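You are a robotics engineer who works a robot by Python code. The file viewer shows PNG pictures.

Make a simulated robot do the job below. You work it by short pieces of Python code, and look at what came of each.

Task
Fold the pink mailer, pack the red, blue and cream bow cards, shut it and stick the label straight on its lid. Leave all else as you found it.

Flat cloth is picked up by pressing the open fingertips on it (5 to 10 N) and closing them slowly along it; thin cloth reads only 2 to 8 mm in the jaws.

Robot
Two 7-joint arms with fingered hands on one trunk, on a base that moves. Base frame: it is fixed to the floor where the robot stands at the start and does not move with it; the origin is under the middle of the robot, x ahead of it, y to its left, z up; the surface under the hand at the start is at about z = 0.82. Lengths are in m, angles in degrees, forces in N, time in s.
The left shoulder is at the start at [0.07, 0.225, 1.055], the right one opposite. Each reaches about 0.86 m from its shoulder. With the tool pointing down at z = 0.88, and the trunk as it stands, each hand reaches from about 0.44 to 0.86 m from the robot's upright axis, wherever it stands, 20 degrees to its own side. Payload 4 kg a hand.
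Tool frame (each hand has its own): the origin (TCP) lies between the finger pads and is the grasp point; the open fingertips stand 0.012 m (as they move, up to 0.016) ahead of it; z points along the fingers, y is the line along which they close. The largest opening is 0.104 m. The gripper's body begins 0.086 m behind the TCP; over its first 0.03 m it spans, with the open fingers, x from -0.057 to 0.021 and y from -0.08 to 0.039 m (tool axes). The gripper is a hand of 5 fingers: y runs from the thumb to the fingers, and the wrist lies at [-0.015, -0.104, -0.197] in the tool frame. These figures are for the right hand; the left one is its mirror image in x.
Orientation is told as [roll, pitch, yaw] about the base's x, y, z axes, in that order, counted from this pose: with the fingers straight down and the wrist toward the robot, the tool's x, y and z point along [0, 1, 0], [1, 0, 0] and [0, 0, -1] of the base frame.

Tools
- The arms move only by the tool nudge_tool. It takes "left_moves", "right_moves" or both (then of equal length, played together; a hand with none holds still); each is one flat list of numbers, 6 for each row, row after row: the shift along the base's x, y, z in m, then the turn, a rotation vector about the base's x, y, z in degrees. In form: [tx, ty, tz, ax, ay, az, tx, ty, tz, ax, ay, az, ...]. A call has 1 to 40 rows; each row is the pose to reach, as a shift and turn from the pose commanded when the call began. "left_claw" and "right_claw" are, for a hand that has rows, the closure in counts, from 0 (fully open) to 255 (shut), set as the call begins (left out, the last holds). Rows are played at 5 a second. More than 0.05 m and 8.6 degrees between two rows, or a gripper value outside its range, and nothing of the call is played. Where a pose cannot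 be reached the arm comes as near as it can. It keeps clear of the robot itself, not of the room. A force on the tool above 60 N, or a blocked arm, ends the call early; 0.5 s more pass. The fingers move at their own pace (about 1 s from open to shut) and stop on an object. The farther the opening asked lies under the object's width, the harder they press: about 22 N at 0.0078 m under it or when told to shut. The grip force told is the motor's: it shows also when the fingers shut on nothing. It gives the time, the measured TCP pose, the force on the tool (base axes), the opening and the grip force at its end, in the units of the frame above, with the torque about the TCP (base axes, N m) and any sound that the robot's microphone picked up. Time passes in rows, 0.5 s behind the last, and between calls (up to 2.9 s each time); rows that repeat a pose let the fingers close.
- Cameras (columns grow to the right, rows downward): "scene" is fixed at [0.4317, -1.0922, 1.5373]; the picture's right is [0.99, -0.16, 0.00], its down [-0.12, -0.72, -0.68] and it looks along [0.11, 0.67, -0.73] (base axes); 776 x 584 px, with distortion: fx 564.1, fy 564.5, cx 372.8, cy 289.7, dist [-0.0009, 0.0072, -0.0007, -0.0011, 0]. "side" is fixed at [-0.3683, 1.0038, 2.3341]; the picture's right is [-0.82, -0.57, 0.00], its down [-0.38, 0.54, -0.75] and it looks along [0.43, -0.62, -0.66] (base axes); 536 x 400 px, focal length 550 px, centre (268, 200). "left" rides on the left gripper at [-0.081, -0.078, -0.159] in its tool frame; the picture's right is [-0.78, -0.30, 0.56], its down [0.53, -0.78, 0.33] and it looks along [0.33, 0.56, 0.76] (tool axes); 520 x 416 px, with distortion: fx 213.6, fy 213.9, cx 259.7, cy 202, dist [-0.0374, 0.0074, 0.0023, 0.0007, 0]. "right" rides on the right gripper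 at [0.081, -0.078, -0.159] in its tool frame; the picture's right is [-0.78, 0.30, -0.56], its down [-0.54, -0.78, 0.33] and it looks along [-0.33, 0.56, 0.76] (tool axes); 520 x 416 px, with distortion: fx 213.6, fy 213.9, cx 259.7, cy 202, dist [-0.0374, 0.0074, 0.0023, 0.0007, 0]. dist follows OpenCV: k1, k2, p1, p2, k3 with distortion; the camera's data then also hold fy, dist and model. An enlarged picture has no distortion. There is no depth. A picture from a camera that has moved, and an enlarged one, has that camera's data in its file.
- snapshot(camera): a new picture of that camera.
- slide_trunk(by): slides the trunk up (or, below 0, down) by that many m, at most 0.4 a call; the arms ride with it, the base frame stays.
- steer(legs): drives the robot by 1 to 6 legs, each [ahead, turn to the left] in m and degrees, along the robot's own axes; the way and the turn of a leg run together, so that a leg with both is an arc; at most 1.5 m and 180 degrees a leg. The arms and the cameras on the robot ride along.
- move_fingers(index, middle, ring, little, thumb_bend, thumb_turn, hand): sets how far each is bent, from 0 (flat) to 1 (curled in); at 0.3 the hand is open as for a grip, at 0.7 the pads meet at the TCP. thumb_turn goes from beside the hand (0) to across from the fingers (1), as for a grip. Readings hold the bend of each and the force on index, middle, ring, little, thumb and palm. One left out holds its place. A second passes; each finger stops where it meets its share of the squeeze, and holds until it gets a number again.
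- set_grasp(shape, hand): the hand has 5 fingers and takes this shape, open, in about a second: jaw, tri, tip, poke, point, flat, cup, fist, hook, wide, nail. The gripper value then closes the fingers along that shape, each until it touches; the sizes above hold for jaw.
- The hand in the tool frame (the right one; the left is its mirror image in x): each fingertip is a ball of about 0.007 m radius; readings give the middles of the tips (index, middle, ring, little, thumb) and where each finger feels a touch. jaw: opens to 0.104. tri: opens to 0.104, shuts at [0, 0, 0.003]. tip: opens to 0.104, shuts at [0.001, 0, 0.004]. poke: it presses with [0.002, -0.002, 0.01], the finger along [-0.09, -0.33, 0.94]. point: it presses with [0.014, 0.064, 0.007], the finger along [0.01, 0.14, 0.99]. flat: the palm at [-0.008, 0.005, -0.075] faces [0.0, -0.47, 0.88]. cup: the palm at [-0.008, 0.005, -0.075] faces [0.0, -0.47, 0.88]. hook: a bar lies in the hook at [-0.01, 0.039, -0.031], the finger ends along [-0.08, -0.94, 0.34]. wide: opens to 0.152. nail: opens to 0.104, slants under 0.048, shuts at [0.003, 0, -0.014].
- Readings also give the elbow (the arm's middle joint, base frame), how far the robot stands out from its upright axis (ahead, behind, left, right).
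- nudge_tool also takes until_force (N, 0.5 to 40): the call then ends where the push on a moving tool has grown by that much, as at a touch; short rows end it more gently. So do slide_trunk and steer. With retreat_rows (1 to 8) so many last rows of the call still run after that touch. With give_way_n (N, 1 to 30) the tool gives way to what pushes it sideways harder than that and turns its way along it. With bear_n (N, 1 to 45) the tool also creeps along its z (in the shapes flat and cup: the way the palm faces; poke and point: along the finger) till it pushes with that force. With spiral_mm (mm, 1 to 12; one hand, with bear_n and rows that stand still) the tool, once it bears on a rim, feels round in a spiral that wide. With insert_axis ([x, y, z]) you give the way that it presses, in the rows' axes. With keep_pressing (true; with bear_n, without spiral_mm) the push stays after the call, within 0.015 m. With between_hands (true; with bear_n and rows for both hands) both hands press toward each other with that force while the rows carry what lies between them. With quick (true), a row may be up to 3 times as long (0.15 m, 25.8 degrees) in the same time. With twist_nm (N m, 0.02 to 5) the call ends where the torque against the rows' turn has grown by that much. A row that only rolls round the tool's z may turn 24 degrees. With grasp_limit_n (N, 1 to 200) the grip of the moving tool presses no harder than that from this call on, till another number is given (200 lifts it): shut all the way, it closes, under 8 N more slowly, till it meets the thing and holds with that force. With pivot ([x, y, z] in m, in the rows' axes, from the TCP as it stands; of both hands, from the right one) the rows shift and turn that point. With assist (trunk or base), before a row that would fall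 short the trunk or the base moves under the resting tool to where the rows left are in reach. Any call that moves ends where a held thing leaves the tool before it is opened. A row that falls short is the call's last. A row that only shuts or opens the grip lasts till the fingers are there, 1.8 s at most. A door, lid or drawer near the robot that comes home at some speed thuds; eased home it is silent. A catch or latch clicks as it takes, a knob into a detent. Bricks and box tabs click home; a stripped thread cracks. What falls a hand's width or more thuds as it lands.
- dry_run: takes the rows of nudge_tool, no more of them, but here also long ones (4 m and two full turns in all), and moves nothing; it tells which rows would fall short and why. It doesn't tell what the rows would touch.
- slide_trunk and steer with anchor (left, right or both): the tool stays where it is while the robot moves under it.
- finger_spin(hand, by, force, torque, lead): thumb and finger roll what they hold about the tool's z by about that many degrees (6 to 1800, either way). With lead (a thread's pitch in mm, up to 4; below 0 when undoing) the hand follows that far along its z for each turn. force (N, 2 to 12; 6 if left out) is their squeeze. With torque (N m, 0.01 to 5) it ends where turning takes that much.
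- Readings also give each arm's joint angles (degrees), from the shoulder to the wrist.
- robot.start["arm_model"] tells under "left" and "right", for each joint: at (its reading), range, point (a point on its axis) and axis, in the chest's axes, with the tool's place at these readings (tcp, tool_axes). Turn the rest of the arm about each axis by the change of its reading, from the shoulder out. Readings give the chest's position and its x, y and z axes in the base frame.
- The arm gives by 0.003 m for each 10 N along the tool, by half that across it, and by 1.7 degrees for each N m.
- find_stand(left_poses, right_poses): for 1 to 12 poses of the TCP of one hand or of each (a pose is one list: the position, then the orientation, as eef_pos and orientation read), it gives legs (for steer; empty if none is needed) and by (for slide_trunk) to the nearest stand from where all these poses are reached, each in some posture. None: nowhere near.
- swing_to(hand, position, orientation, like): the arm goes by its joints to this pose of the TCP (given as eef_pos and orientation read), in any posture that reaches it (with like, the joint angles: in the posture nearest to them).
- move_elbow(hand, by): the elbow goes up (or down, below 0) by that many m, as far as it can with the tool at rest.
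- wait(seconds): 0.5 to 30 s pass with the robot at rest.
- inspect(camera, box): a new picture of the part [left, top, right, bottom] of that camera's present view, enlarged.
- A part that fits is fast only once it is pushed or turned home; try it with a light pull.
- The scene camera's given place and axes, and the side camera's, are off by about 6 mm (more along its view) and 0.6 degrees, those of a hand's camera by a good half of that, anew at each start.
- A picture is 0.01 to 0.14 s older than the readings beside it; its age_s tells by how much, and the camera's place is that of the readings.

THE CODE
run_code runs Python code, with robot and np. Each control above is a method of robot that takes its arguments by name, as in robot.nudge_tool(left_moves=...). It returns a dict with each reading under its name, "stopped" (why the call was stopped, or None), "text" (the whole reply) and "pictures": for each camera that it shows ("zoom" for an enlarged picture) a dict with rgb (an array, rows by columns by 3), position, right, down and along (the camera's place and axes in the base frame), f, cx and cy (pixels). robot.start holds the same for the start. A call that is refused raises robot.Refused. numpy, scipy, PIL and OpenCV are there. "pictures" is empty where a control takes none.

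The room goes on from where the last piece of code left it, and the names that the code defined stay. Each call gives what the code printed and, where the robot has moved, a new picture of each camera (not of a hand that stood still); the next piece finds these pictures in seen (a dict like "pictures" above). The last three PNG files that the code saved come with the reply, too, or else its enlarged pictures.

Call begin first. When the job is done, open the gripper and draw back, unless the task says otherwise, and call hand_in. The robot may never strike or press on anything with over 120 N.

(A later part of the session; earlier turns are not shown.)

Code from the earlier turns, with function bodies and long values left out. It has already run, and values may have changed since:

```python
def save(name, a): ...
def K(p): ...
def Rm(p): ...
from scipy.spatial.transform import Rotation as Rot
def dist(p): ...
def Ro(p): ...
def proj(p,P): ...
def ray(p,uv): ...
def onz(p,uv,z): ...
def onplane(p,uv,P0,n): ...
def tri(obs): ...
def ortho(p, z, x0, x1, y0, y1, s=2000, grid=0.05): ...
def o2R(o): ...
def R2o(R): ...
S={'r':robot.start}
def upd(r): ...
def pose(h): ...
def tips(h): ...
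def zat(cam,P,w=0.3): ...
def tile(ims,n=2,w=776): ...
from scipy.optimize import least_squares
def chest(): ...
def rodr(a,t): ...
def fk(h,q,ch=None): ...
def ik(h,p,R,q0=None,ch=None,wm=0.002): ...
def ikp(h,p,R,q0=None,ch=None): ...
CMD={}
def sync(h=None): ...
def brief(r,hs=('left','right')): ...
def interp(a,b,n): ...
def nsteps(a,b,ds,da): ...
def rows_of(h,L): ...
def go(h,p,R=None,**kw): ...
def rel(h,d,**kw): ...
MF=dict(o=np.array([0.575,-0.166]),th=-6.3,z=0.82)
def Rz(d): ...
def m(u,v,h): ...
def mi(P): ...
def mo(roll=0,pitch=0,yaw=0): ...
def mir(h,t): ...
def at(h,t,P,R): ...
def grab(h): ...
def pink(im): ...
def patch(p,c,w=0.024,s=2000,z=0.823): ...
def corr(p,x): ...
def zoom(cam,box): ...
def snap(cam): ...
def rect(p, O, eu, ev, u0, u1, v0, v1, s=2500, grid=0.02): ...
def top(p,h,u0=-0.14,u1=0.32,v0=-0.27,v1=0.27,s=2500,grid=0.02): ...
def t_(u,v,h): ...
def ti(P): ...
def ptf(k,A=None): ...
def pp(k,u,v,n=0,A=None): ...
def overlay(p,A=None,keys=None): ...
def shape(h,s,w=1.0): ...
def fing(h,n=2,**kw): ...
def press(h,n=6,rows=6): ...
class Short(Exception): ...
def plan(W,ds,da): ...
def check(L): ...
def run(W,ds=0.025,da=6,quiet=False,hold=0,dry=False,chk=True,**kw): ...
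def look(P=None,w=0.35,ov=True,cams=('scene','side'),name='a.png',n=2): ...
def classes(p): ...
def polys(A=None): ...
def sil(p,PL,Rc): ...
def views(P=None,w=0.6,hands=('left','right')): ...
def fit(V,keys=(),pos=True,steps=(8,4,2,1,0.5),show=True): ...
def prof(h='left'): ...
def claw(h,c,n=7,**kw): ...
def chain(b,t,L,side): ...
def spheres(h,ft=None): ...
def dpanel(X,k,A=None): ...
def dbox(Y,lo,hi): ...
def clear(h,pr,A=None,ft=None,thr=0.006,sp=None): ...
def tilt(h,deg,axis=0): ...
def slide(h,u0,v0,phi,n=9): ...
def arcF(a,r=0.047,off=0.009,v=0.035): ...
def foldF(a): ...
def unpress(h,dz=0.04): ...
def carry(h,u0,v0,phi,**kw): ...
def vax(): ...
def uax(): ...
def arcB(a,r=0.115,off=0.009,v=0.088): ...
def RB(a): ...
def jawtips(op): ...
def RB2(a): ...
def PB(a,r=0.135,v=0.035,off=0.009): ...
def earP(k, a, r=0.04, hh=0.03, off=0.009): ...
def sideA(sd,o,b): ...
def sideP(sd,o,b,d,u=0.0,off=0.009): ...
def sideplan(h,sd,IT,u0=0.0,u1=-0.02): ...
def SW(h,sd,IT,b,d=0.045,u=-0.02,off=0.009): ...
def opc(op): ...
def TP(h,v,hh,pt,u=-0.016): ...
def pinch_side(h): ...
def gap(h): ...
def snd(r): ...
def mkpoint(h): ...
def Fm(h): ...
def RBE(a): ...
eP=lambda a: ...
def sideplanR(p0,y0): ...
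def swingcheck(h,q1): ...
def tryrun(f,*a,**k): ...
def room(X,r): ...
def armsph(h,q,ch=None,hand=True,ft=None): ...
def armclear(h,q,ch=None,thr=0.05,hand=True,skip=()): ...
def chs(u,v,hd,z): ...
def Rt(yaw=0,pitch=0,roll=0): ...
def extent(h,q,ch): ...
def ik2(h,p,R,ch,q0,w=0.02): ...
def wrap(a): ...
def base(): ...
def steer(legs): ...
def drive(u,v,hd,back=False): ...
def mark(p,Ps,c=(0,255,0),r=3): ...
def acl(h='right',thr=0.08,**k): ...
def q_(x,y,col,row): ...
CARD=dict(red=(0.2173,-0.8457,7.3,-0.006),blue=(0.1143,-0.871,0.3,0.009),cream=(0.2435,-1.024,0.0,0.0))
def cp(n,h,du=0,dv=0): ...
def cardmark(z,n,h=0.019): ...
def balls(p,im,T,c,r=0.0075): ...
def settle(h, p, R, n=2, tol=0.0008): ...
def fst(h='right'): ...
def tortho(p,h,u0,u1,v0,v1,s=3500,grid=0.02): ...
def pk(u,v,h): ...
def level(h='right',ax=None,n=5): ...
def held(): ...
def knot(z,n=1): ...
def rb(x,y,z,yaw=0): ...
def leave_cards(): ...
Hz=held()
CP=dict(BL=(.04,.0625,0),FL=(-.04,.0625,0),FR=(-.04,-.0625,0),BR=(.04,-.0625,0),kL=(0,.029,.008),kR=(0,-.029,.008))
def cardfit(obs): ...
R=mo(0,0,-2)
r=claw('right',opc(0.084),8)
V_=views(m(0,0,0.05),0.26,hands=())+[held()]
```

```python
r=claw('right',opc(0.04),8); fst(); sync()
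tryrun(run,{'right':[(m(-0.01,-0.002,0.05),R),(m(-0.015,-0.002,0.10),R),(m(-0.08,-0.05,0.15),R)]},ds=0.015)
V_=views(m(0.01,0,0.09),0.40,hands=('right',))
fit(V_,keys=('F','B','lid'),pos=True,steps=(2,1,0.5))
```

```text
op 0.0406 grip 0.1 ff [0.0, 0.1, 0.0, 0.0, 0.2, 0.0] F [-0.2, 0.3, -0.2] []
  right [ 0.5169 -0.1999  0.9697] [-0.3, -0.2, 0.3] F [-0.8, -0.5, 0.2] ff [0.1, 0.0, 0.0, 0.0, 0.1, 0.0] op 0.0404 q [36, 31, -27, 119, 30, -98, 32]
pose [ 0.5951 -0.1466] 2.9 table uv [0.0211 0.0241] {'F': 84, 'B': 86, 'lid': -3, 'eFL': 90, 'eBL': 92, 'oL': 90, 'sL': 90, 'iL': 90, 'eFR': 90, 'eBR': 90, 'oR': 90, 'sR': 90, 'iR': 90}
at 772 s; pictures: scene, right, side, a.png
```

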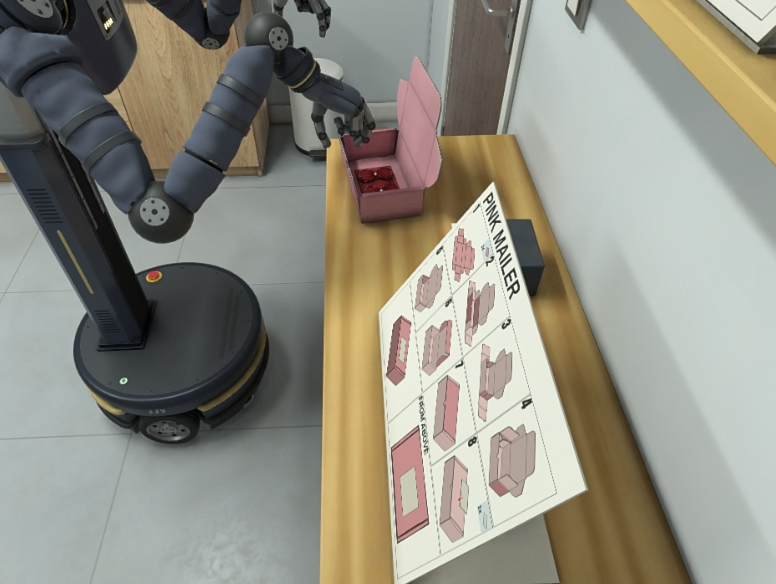

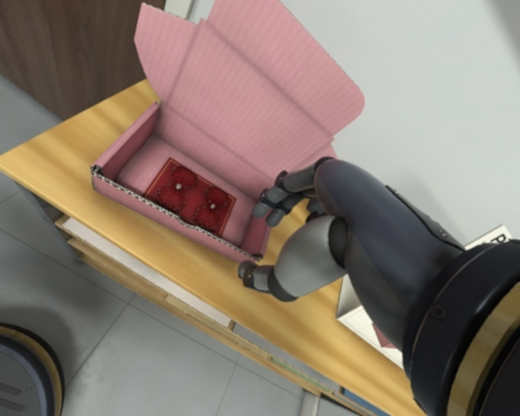

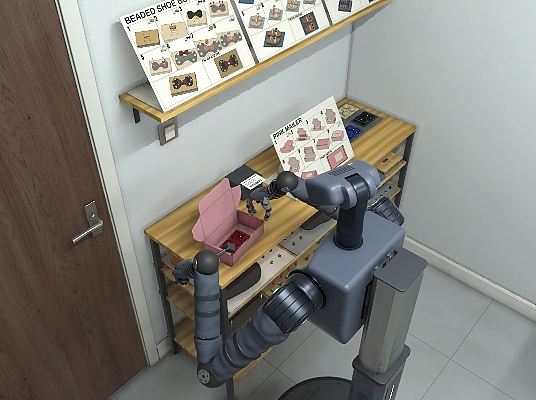

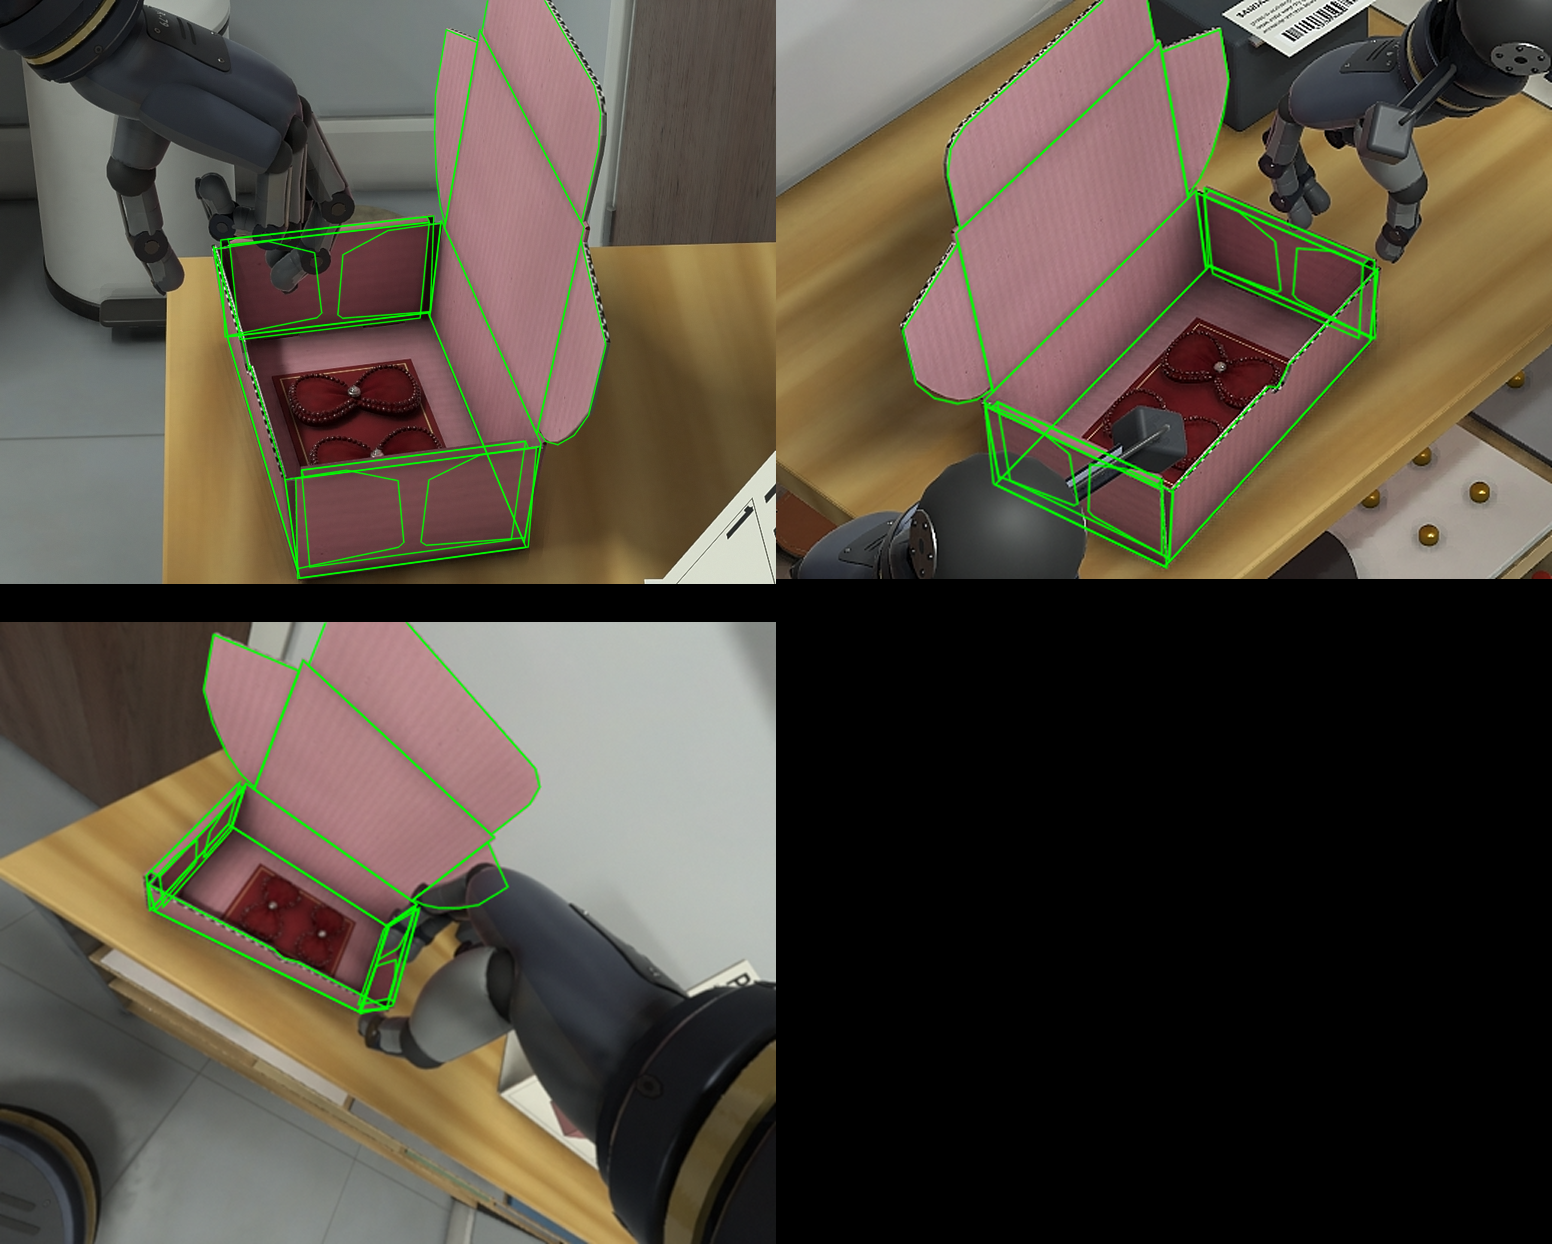

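```python
def goto_cards(v=-0.51,fw=-0.452):
    run({'right':[rb(0.45,-0.26,0.99,0)]},quiet=True)
    upd(robot.move_elbow(hand='right',by=-0.3)); sync(); print(S['r']['stands out'],S['r']['right_elbow'],S['r']['left_elbow'],S['r']['chest position'])
    drive(-0.60,v,-6.3)
    run({'left':[rb(0.43,0.31,1.02,12)],'right':[rb(0.45,-0.34,0.99,0)]},quiet=True)
    b,h=base(); steer([[fw-ti(np.r_[b,0])[0],0]])
    for h in ('left','right'): acl(h,0.1)
goto_cards()
```

```text
[0.523, 0.27, 0.442, 0.424] [0.1621, -0.3386, 0.9285] [0.2582, 0.3862, 0.9442] [0.0078, 0.039, 1.2048]
base [0.0068 0.0365] -98.1 table [-0.584  0.142] stopped None
base [-0.0888 -0.5958] -98.4 table [-0.609 -0.497] stopped None
base [-0.0838 -0.5946] -9.2 table [-0.605 -0.496] stopped None
base [ 0.0754 -0.6189] -8.9 table [-0.444 -0.502] stopped None
  clear left {} elbow [-0.251 -0.068  0.162]
  clear right {} elbow [-0.327 -0.958  0.15 ]
at 790 s; pictures: scene, right, left, side
```

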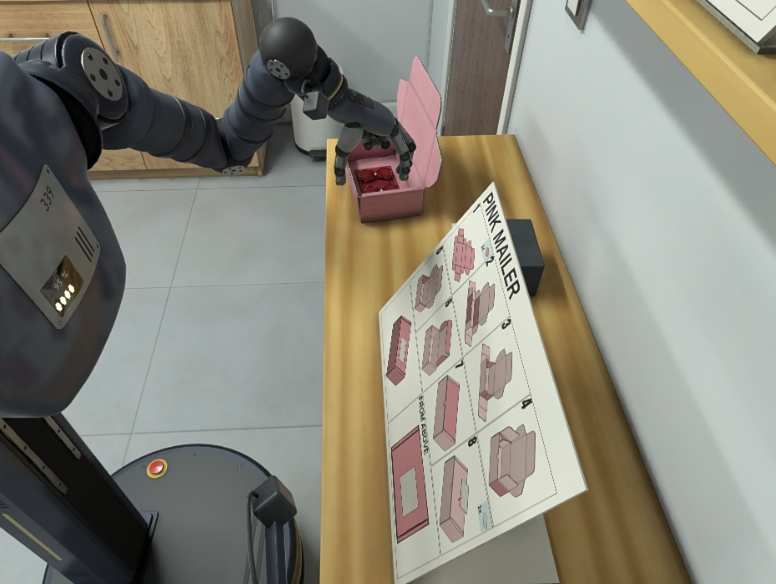

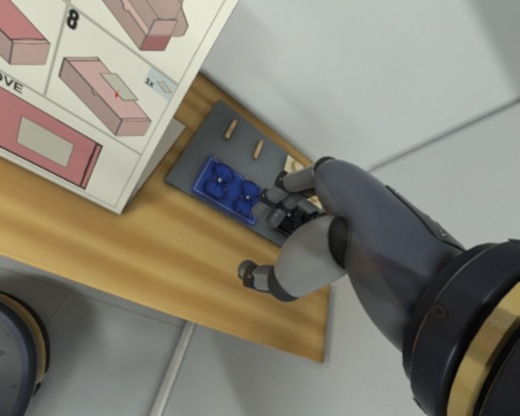

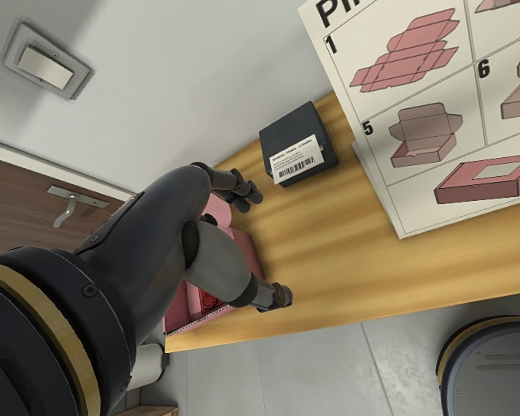

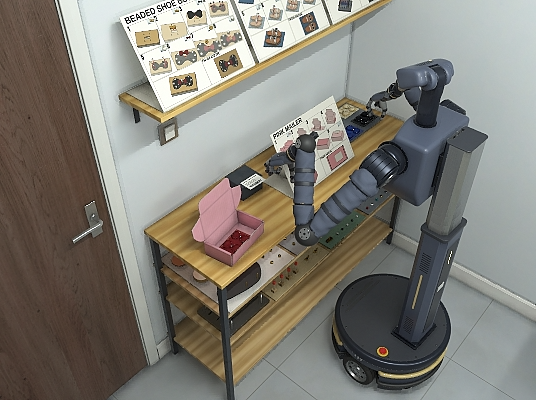

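```python
LB2=zoom('left',[245,95,355,193])
claw('right',opc(0.091),8,grasp_limit_n=5)
CARD['blue']=(0.1143,-0.871,0.3,0.008)
def cpp(n,h,du=0,dv=0,pitch=-1.0):
    p,_=cp(n,h,du,dv); return p,Rt(CARD[n][2],pitch)
run({'right':[cpp('blue',0.11,-0.06,-0.04),cpp('blue',0.07,0,-0.01),cpp('blue',0.036,0.001)]},quiet=True); acl()
settle('right',*cpp('blue',0.036,0.001))
z=zat('right',cp('blue',0.02)[0],0.19); im1=cardmark(z,'blue')
r=tryrun(rel,'right',[0,0,-0.022],ds=0.003,until_force=1.5); fst()
r=upd(robot.nudge_tool(right_moves=[0.]*6*5,bear_n=2.5)); fst(); print((ti(tips('right'))*1000).round(1),(ti(pose('right')[0])*1000).round(1),r['right_orientation'])
z=zat('right',cp('blue',0.02)[0],0.19); save('a.png',tile([im1,z['rgb']],2,780))
```

```text
clear right {'TABLE': ('thumb2', 22), 'BOARD': ('cam', 52)} elbow [-0.284 -0.911  0.128]
  settled [ 1.1 -2.  -0.5]
STOPPED: stopped in row 8 (right hand): the force on the tool changed by as much as was asked; the commanded pose now lies on the row's line, as far along as the tool got
  right [ 0.5912 -1.0397  0.8388] [-0.1, -1.1, -5.9] F [-0.8, 0.0, 0.2] ff [0.1, 0.5, 0.0, 0.0, 0.1, 0.0] op 0.0909 q [19, 31, -8, 96, 30, -72, 7]
  op 0.0909 grip 0.0 ff [0.1, 0.5, 0.0, 0.0, 0.1, 0.0] F [-0.8, 0.0, 0.2] ['right_touch: [-, [-0.0126, 0.0544, 0.0125], -, -, -]']
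  op 0.0907 grip 0.1 ff [0.0, 3.2, 0.0, 0.1, 0.1, 0.1] F [-0.3, -0.6, 3.2] ['right_touch: [-, [-0.0098, 0.0541, 0.0117], -, -, -]']
[[ 168.6 -853.9   15.8]
 [ 167.3 -872.9   15.5]
 [ 107.7 -888.    73.1]
 [ 107.3 -899.4   80.6]
 [  63.2 -864.6   13.4]] [ 115.7 -863.7   18.5] [-0.1, -1.3, -5.9]
at 800 s; pictures: scene, right, side, a.png
```

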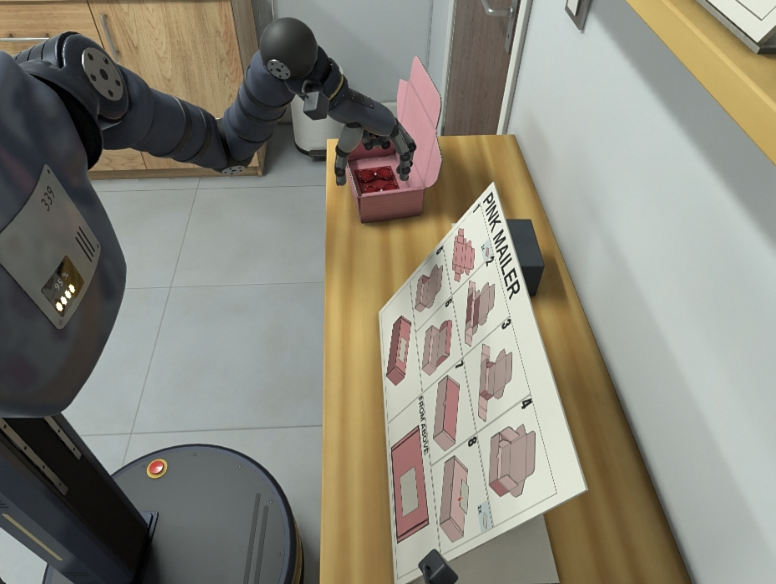

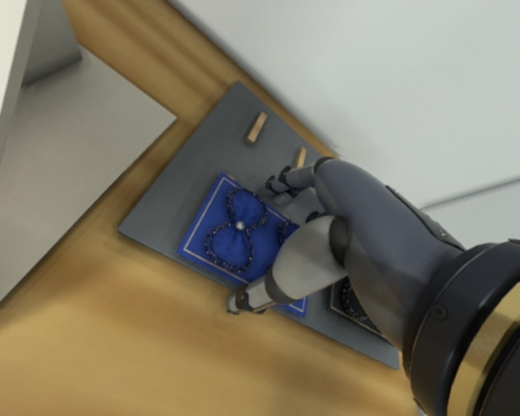

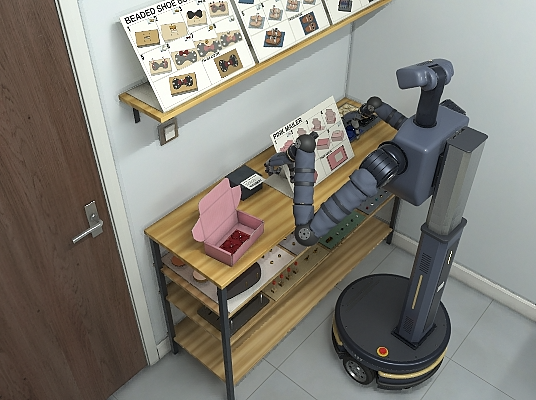

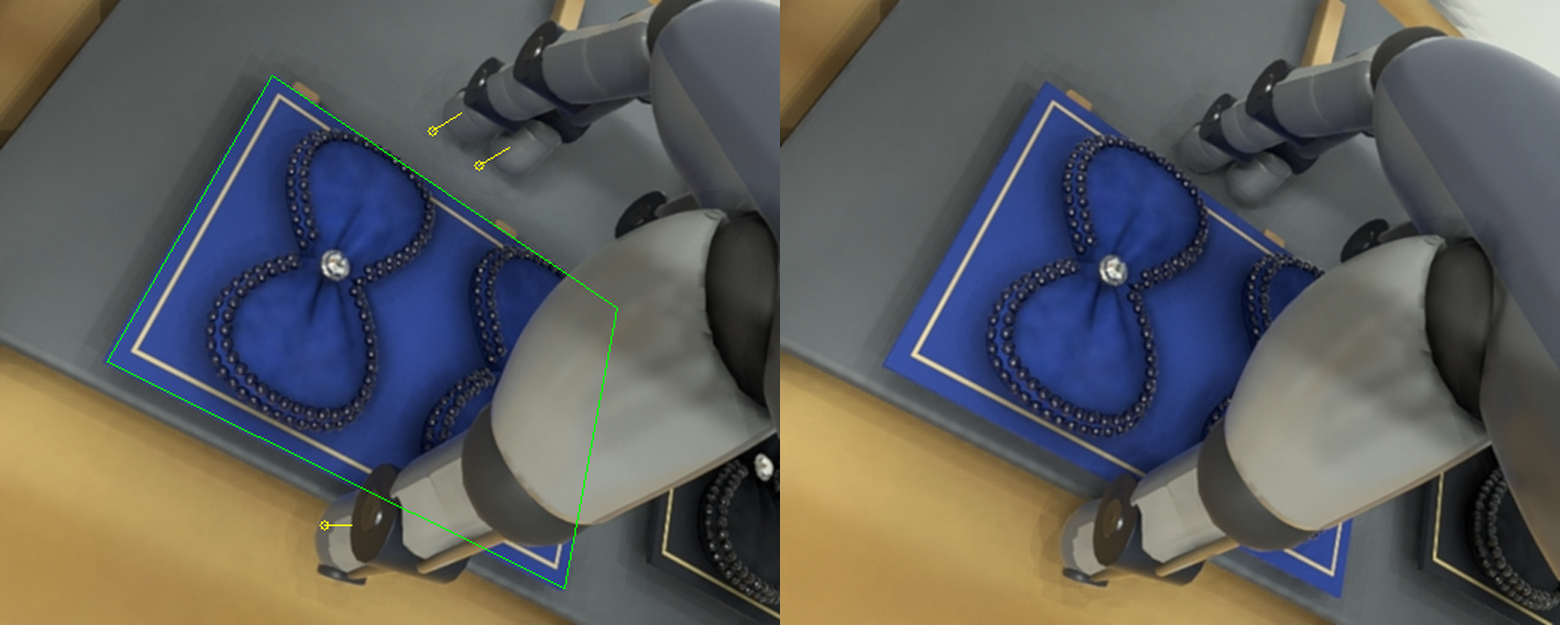

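```python
p,R=pose('right'); piv=tips('right')[1]-p; a=R[:,0]*0.4
upd(robot.nudge_tool(right_moves=[0,0,0,*map(float,a)]*3,pivot=[float(x) for x in piv])); fst(); print(S['r']['right_orientation'])
def grip_lift(n):
    r=claw('right',opc(0.068),10,grasp_limit_n=5); fst(); print(r['stopped'])
    za=held(); sync()
    for i in range(3):
        r=tryrun(rel,'right',[0,0,0.003],ds=0.0015,quiet=True,hold=2); fst(); print((ti(pose('right')[0])*1000).round(1))
        if r['stopped']: break
    zb=held(); save('a.png',tile([za,zb],2,700))
grip_lift('blue')
```

```text
op 0.0914 grip 0.0 ff [0.1, 2.9, 0.1, 0.1, 0.0, 0.1] F [-0.3, -0.4, 2.4] ['right_touch: [-, [-0.01, 0.0537, 0.012], -, -, -]']
[-0.1, -0.8, -5.9]
  op 0.0773 grip 5.1 ff [3.0, 3.7, 0.1, 0.1, 4.9, 0.0] F [1.2, -0.1, 3.0] ['right_touch: [[0.0088, 0.0408, 0.0036], [-0.0097, 0.0451, 0.0092], -, -, [-0.0001, -0.039, 0.0037]]']
None
  op 0.0773 grip 4.8 ff [2.7, 2.3, 0.0, 0.0, 4.9, 0.0] F [-0.4, 1.2, -0.2] ['right_touch: [[0.0075, 0.0407, 0.0032], [-0.0084, 0.0414, 0.0021], -, -, [0.0002, -0.0387, 0.0017]]']
[ 114.9 -864.9   19.3]
  op 0.0751 grip 4.6 ff [2.6, 2.5, 0.1, 0.1, 5.0, 0.1] F [0.1, -0.2, 0.0] ['right_touch: [[0.0086, 0.0408, 0.0017], [-0.0092, 0.0412, 0.0029], -, -, [0.0003, -0.039, 0.0018]]']
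[ 116.9 -863.5   22.6]
  op 0.074 grip 4.8 ff [2.6, 2.4, 0.0, 0.0, 5.0, 0.1] F [-0.2, 0.4, 0.6] ['right_touch: [[0.0085, 0.041, 0.002], [-0.0094, 0.0407, 0.0035], -, -, [0.0004, -0.0391, 0.001]]']
[ 115.  -863.8   26.4]
at 806 s; pictures: scene, right, side, a.png
```

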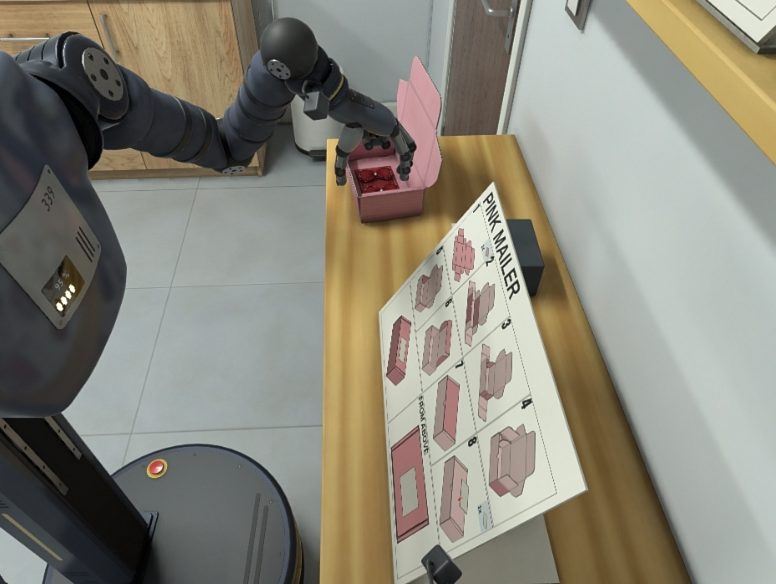

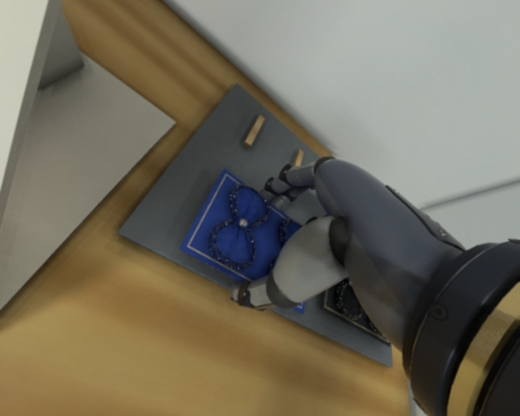

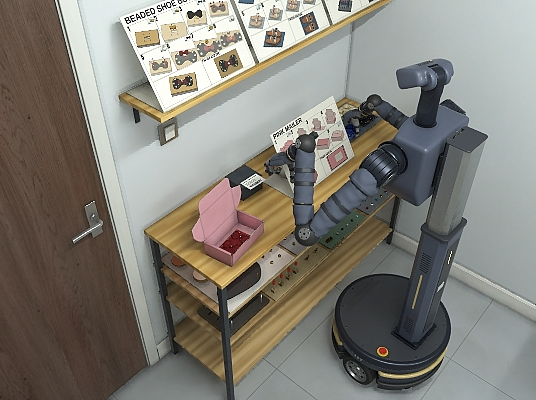

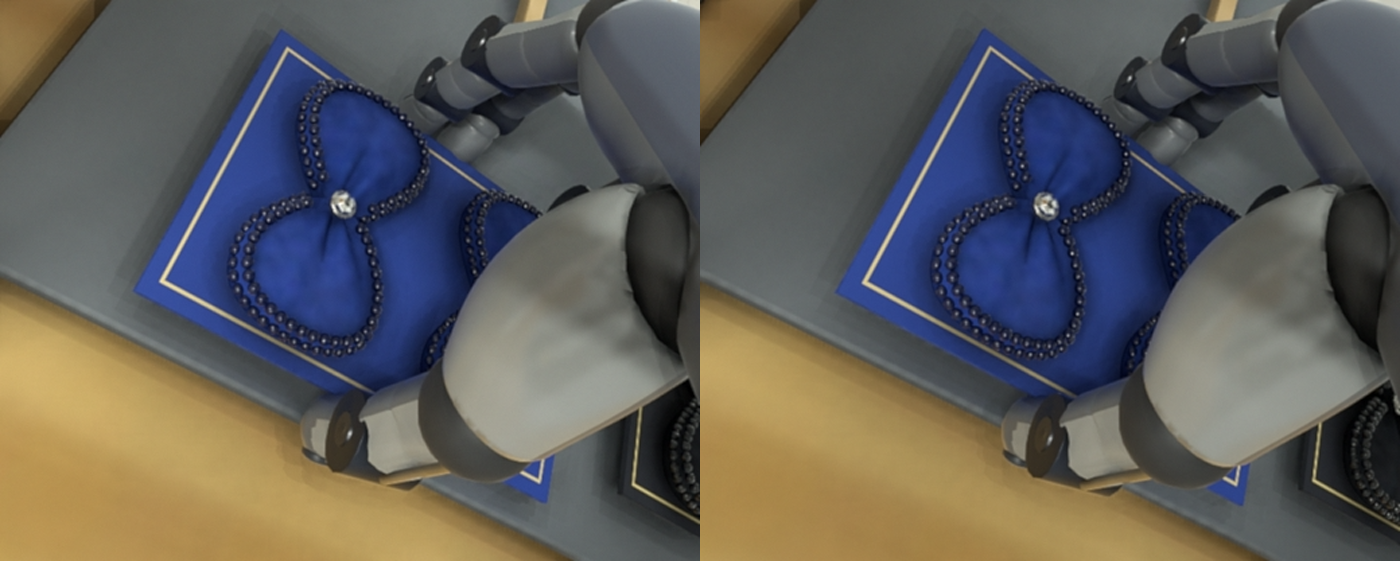

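```python
def shaketest():
    Hs=[held()]
    for k in range(2):
        run({'right':[(t_(0.0,-0.87,0.06),Rt(0)),(t_(0.0,-0.97,0.06),Rt(0))]*2},ds=0.02,quiet=True); fst(); Hs.append(held())
    print([tuple(map(int,knot(x))) for x in Hs],S['r']['right_bend']); save('a.png',tile(Hs,3,520))
sync(); run({'right':[(CMD['right'][0]+[0,0,0.035],None),(t_(0.0,-0.90,0.06),Rt(0))]},ds=0.015); fst()
shaketest()
```

```text
right [ 0.4736 -1.0635  0.8808] [0.0, -0.2, -6.0] F [1.2, -0.4, -1.0] ff [2.5, 2.5, 0.0, 0.0, 5.1, 0.1] op 0.0738 q [-1, 40, 9, 118, 40, -79, 9]
  op 0.0738 grip 4.6 ff [2.5, 2.5, 0.0, 0.0, 5.1, 0.1] F [1.2, -0.4, -1.0] ['right_touch: [[0.0089, 0.041, 0.0018], [-0.0091, 0.041, 0.0036], -, -, [-0.0006, -0.0385, 0.0012]]']
  op 0.0739 grip 5.1 ff [2.4, 2.3, 0.0, 0.1, 4.8, 0.1] F [0.8, -0.1, -0.5] ['right_touch: [[0.0091, 0.041, 0.0016], [-0.0085, 0.0417, 0.0033], -, -, [0.0001, -0.04, 0.0017]]']
  op 0.0749 grip 4.8 ff [2.5, 2.5, 0.1, 0.0, 4.9, 0.1] F [0.6, 1.0, -0.4] ['right_touch: [[0.0087, 0.0411, 0.0021], [-0.0092, 0.041, 0.0043], -, -, [0.0002, -0.0387, 0.0012]]']
[(258, 153), (258, 153), (257, 153)] [0.4, 0.4, 1.0, 1.0, 0.42, 0.99]
at 817 s; pictures: scene, right, side, a.png
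```

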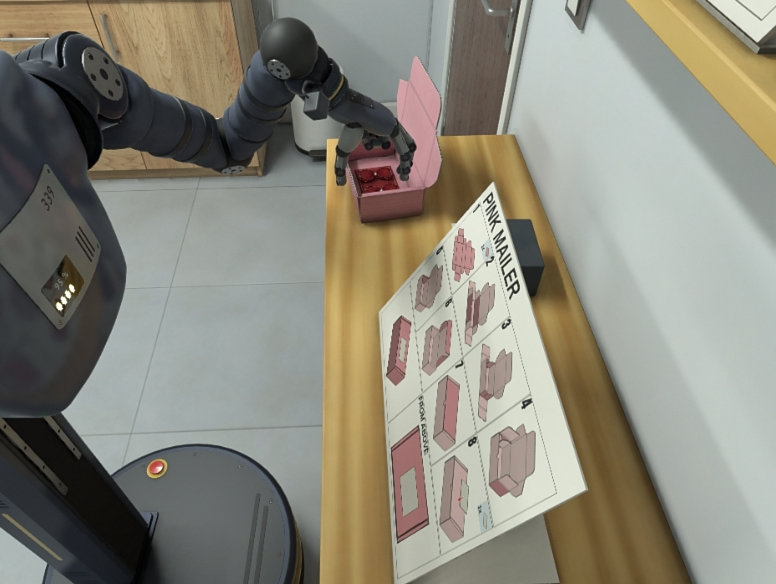

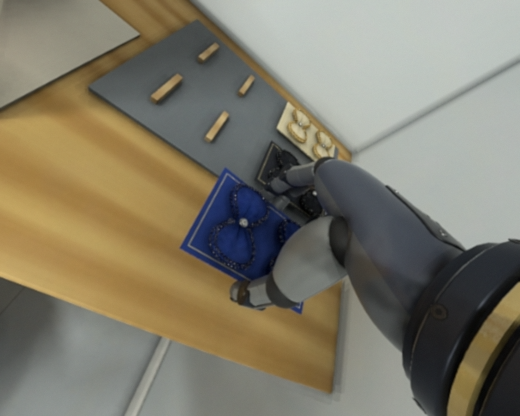

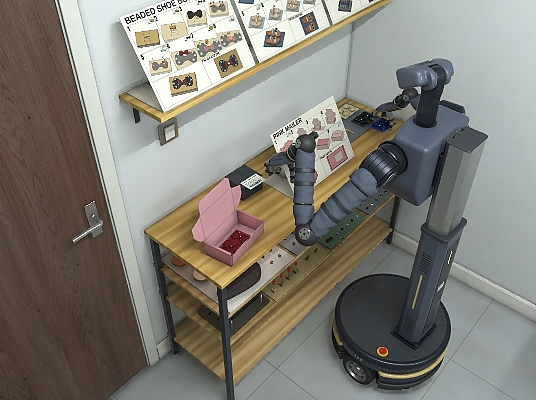

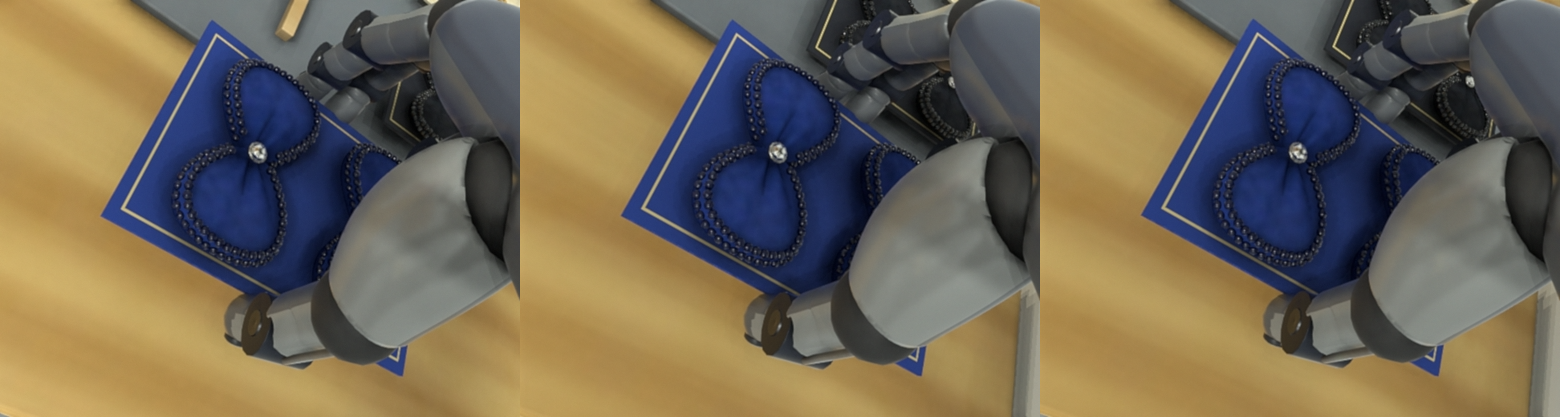

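```python
leave_cards()
upd(robot.move_elbow(hand='left',by=-0.3)); sync()
drive(-0.60,0.13,-6.3); fst(); print(knot(held()))
run({'right':[(m(-0.06,-0.03,0.15),mo()),(m(-0.012,0.0,0.12),mo())]},ds=0.02); fst()
Hz=held(); V_=views(m(0,0,0.07),0.30,hands=())
save('a.png',tile([overlay(p) for p in V_],2,776)); save('b.png',tile([Hz],1,1040))
```

```text
off right 0.0031 0.3
base [-0.0815 -0.5961] -9.2 table [-0.602 -0.497] stopped None
[0.524, 0.27, 0.533, 0.534] [0.1961, -0.1778, 1.0139] [0.0243, -1.0768, 0.9943] [-0.0808, -0.5964, 1.2061]
  op 0.0766 grip 4.9 ff [2.5, 2.6, 0.1, 0.1, 5.0, 0.0] F [-0.7, 0.0, -1.0] ['right_touch: [[0.0091, 0.0409, 0.0029], [-0.009, 0.0414, 0.0035], -, -, [-0.0005, -0.0392, 0.0014]]']
base [-0.0814 -0.601 ] 84.5 table [-0.602 -0.502] stopped None
base [-0.0243  0.0329] 84.3 table [-0.614  0.135] stopped None
base [-0.0227  0.0362] -5.0 table [-0.613  0.138] stopped None
  op 0.0773 grip 4.4 ff [2.6, 2.1, 0.1, 0.0, 4.8, 0.0] F [0.8, 0.4, -0.8] ['right_touch: [[0.0095, 0.0407, 0.0018], [-0.0088, 0.0412, 0.0039], -, -, [0.0011, -0.0392, 0.0028]]']
(np.int64(257), np.int64(149))
  right [ 0.5818 -0.1462  0.9397] [-0.1, 0.0, 2.8] F [-0.4, -1.0, 0.3] ff [2.4, 2.1, 0.0, 0.0, 4.6, 0.0] op 0.0763 q [45, 20, -36, 97, 25, -88, 29]
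  op 0.0763 grip 4.9 ff [2.4, 2.1, 0.0, 0.0, 4.6, 0.0] F [-0.4, -1.0, 0.3] ['right_touch: [[0.0087, 0.0417, 0.0022], [-0.0093, 0.0409, 0.0038], -, -, [-0.0001, -0.0393, 0.0011]]']
at 839 s; pictures: scene, right, left, side, a.png, b.png
```

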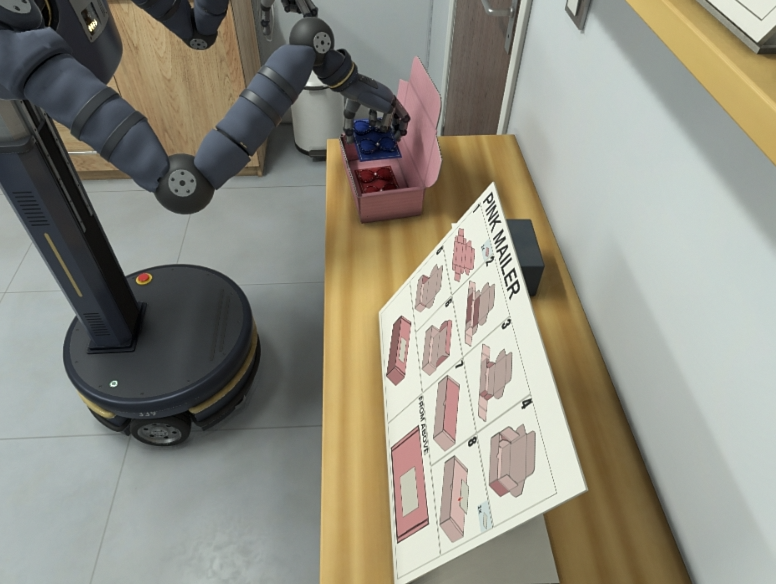

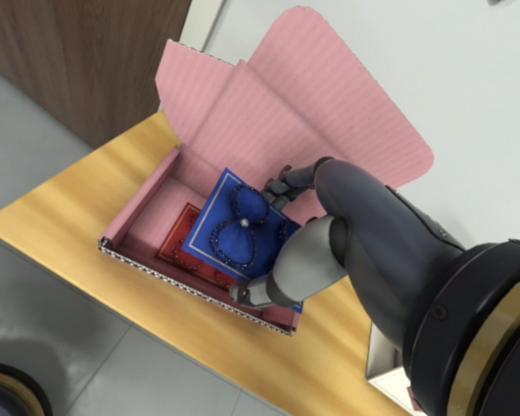

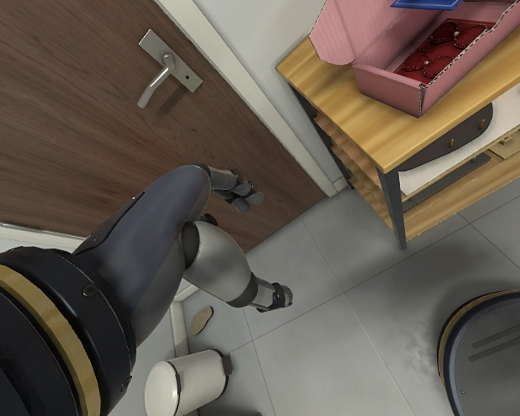

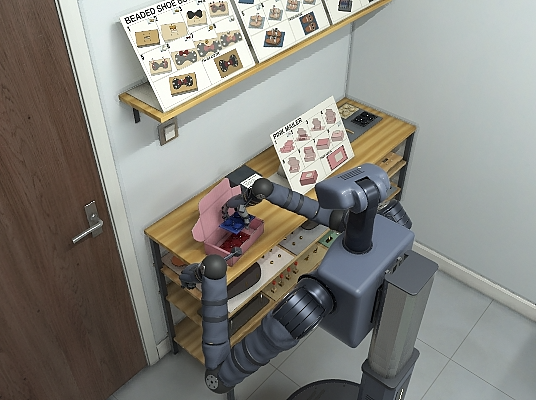

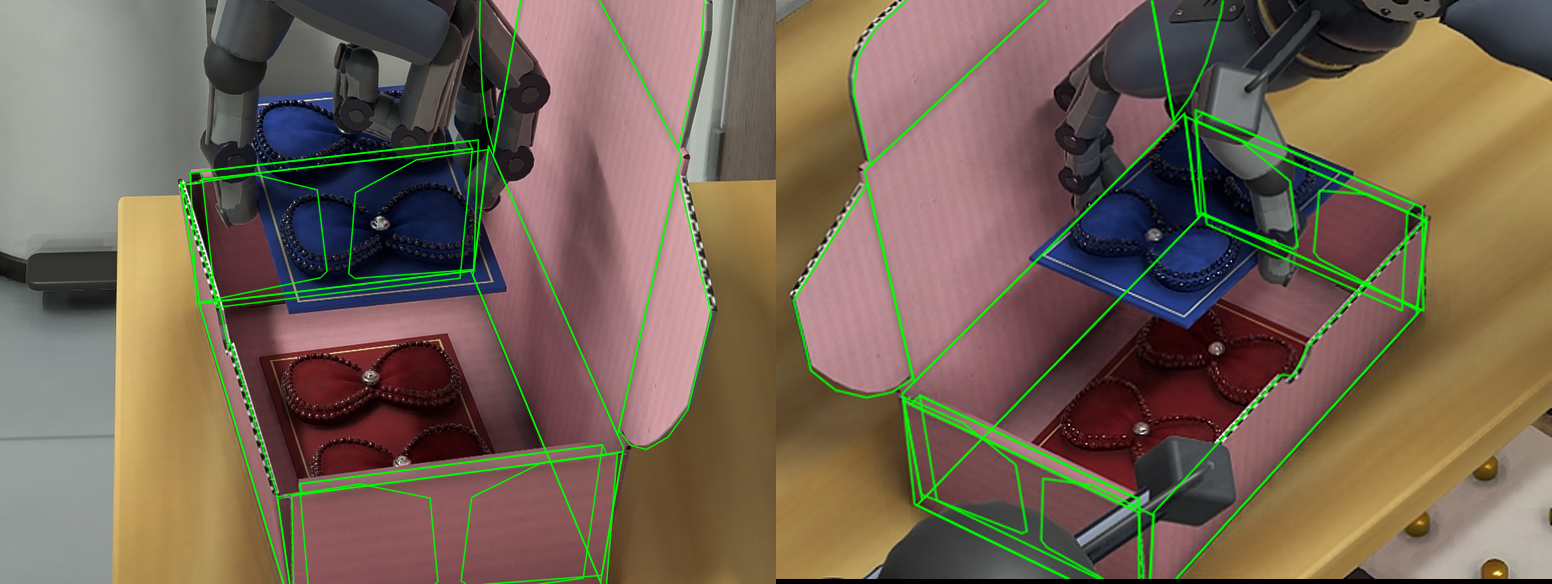

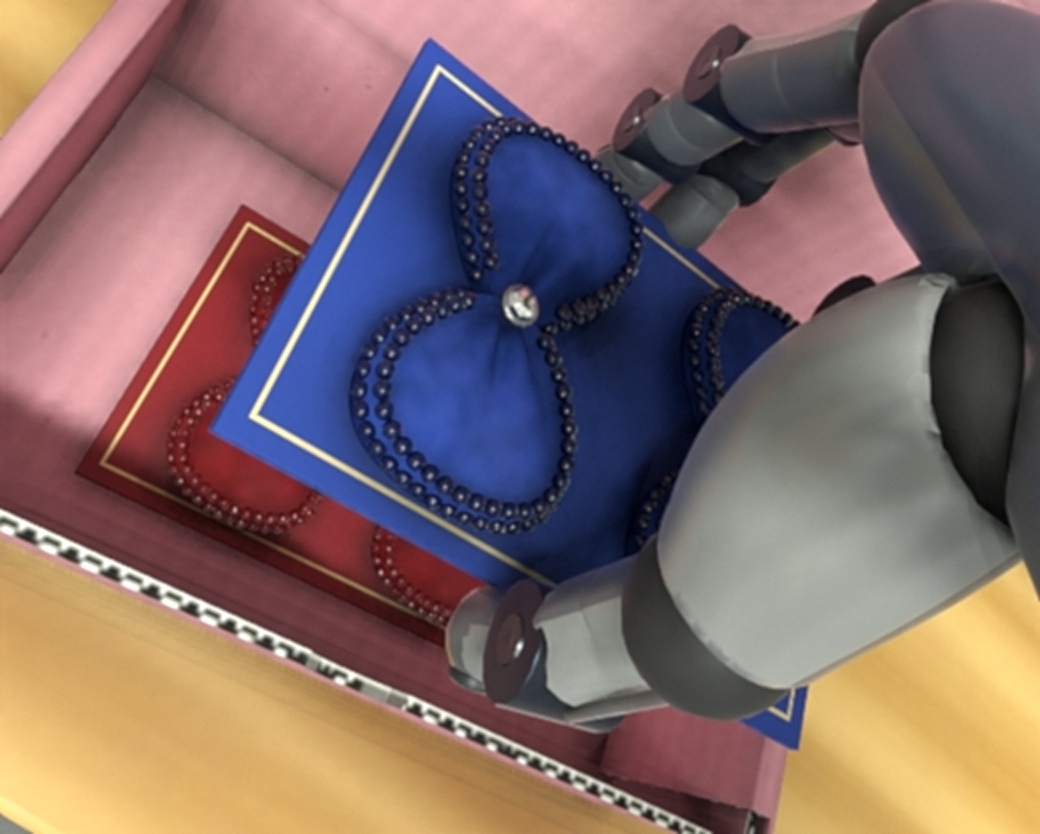

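```python
c,Rc=cardfit([(Hz,'BL',(215,19)),(Hz,'FL',(105,214)),(Hz,'FR',(400,373)),(Hz,'kL',(260,152)),(V_[0],'FR',(288,310)),(V_[0],'BR',(507,290)),(V_[0],'kR',(379,222))])
for k,o in dict(BL=[(Hz,(122,102)),(V_[0],(446,333))],FL=[(Hz,(38,234)),(V_[0],(260,356))],kR=[(V_[0],(402,461)),(V_[1],((1216-776)*536/776,349*536/776))]).items():
    X,res=tri(o); print('red',k,(mi(X)*1000).round(1),res)
```

```text
centre [-13.5  -7.  120.3] rpy [4.4 1.3 0.1] res 1.7
   BL [ 26.  55. 124.]
   FL [-53.  55. 126.]
   FR [-53. -69. 116.]
   BR [ 27. -69. 115.]
red BL [36.5 58.5  7. ] [0.0003 0.0003]
red FL [-42.3  59.1   6.6] [0.0004 0.0004]
red kR [ -2.  -29.9  12.7] [0.0004 0.0004]
at 839 s; pictures: none, as the robot has not moved
```

```python
def putdown(u,v,yaw,hmin):
    R=mo(0,0,yaw)
    run({'right':[(m(u,v,0.095),R)]},ds=0.01,quiet=True); settle('right',m(u,v,0.095),R)
    r=tryrun(run,{'right':[(m(u,v,hmin),R)]},ds=0.004,until_force=2.5); fst(); print((mi(pose('right')[0])*1000).round(1))
    return R
def letgo(R):
    r=claw('right',opc(0.084),8); fst(); brief(r,['right']); Ha=held()
    r=claw('right',opc(0.04),8); fst(); sync(); v=mi(pose('right')[0])[1]
    tryrun(run,{'right':[(m(-0.01,v,0.06),R),(m(-0.015,v,0.10),R),(m(-0.08,-0.05,0.15),R)]},ds=0.015)
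    V_=views(m(0.0,0,0.04),0.28,hands=())+[Ha,zat('right',m(0,0,0.03),0.28)]; save('a.png',tile(V_,2,700)); return V_
R=putdown(-0.004,0.002,0,0.030)
if S['r']['right_opening']>0.071: V_=letgo(R)
```

```text
settled [-0.7 -0.1  0.5]
  right [ 0.5908 -0.1465  0.8497] [-0.1, 0.0, 2.8] F [0.3, -0.1, -0.4] ff [2.1, 2.7, 0.0, 0.0, 4.8, 0.0] op 0.0746 q [38, 20, -38, 89, 20, -75, 29]
  op 0.0746 grip 5.2 ff [2.1, 2.7, 0.0, 0.0, 4.8, 0.0] F [0.3, -0.1, -0.4] ['right_touch: [[0.0091, 0.0409, 0.0017], [-0.0089, 0.041, 0.0041], -, -, [-0.0012, -0.0392, 0.0012]]']
[-4.3  0.4 29.7]
  op 0.0833 grip 0.1 ff [0.0, 8.9, 0.0, 0.0, 9.2, 0.1] F [0.7, 0.1, -0.1] ['right_touch: [-, [-0.0092, 0.0654, -0.0102], -, -, [0.0005, -0.0596, -0.0181]]']
  right [ 0.5908 -0.1463  0.8499] [-0.1, -0.1, 2.8] F [0.03, 0.04, -0.5] ff [0.0, 8.9, 0.0, 0.0, 9.2, 0.1] op 0.0833 q [38, 20, -38, 89, 20, -75, 29]
  op 0.0368 grip 1.5 ff [0.0, 0.0, 0.0, 0.1, 0.1, 0.0] F [0.3, 0.2, 0.0] []
STOPPED: stopped in row 1 (right hand): the held thing left the tool; the commanded pose is now the measured one
  right [ 0.5908 -0.1465  0.8497] [-0.1, 0.0, 2.8] F [-0.2, -0.3, 0.3] ff [0.0, 0.1, 0.0, 0.0, 0.1, 0.1] op 0.0408 q [38, 20, -38, 89, 20, -75, 28]
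short: stopped
at 851 s; pictures: scene, right, side, a.png
```

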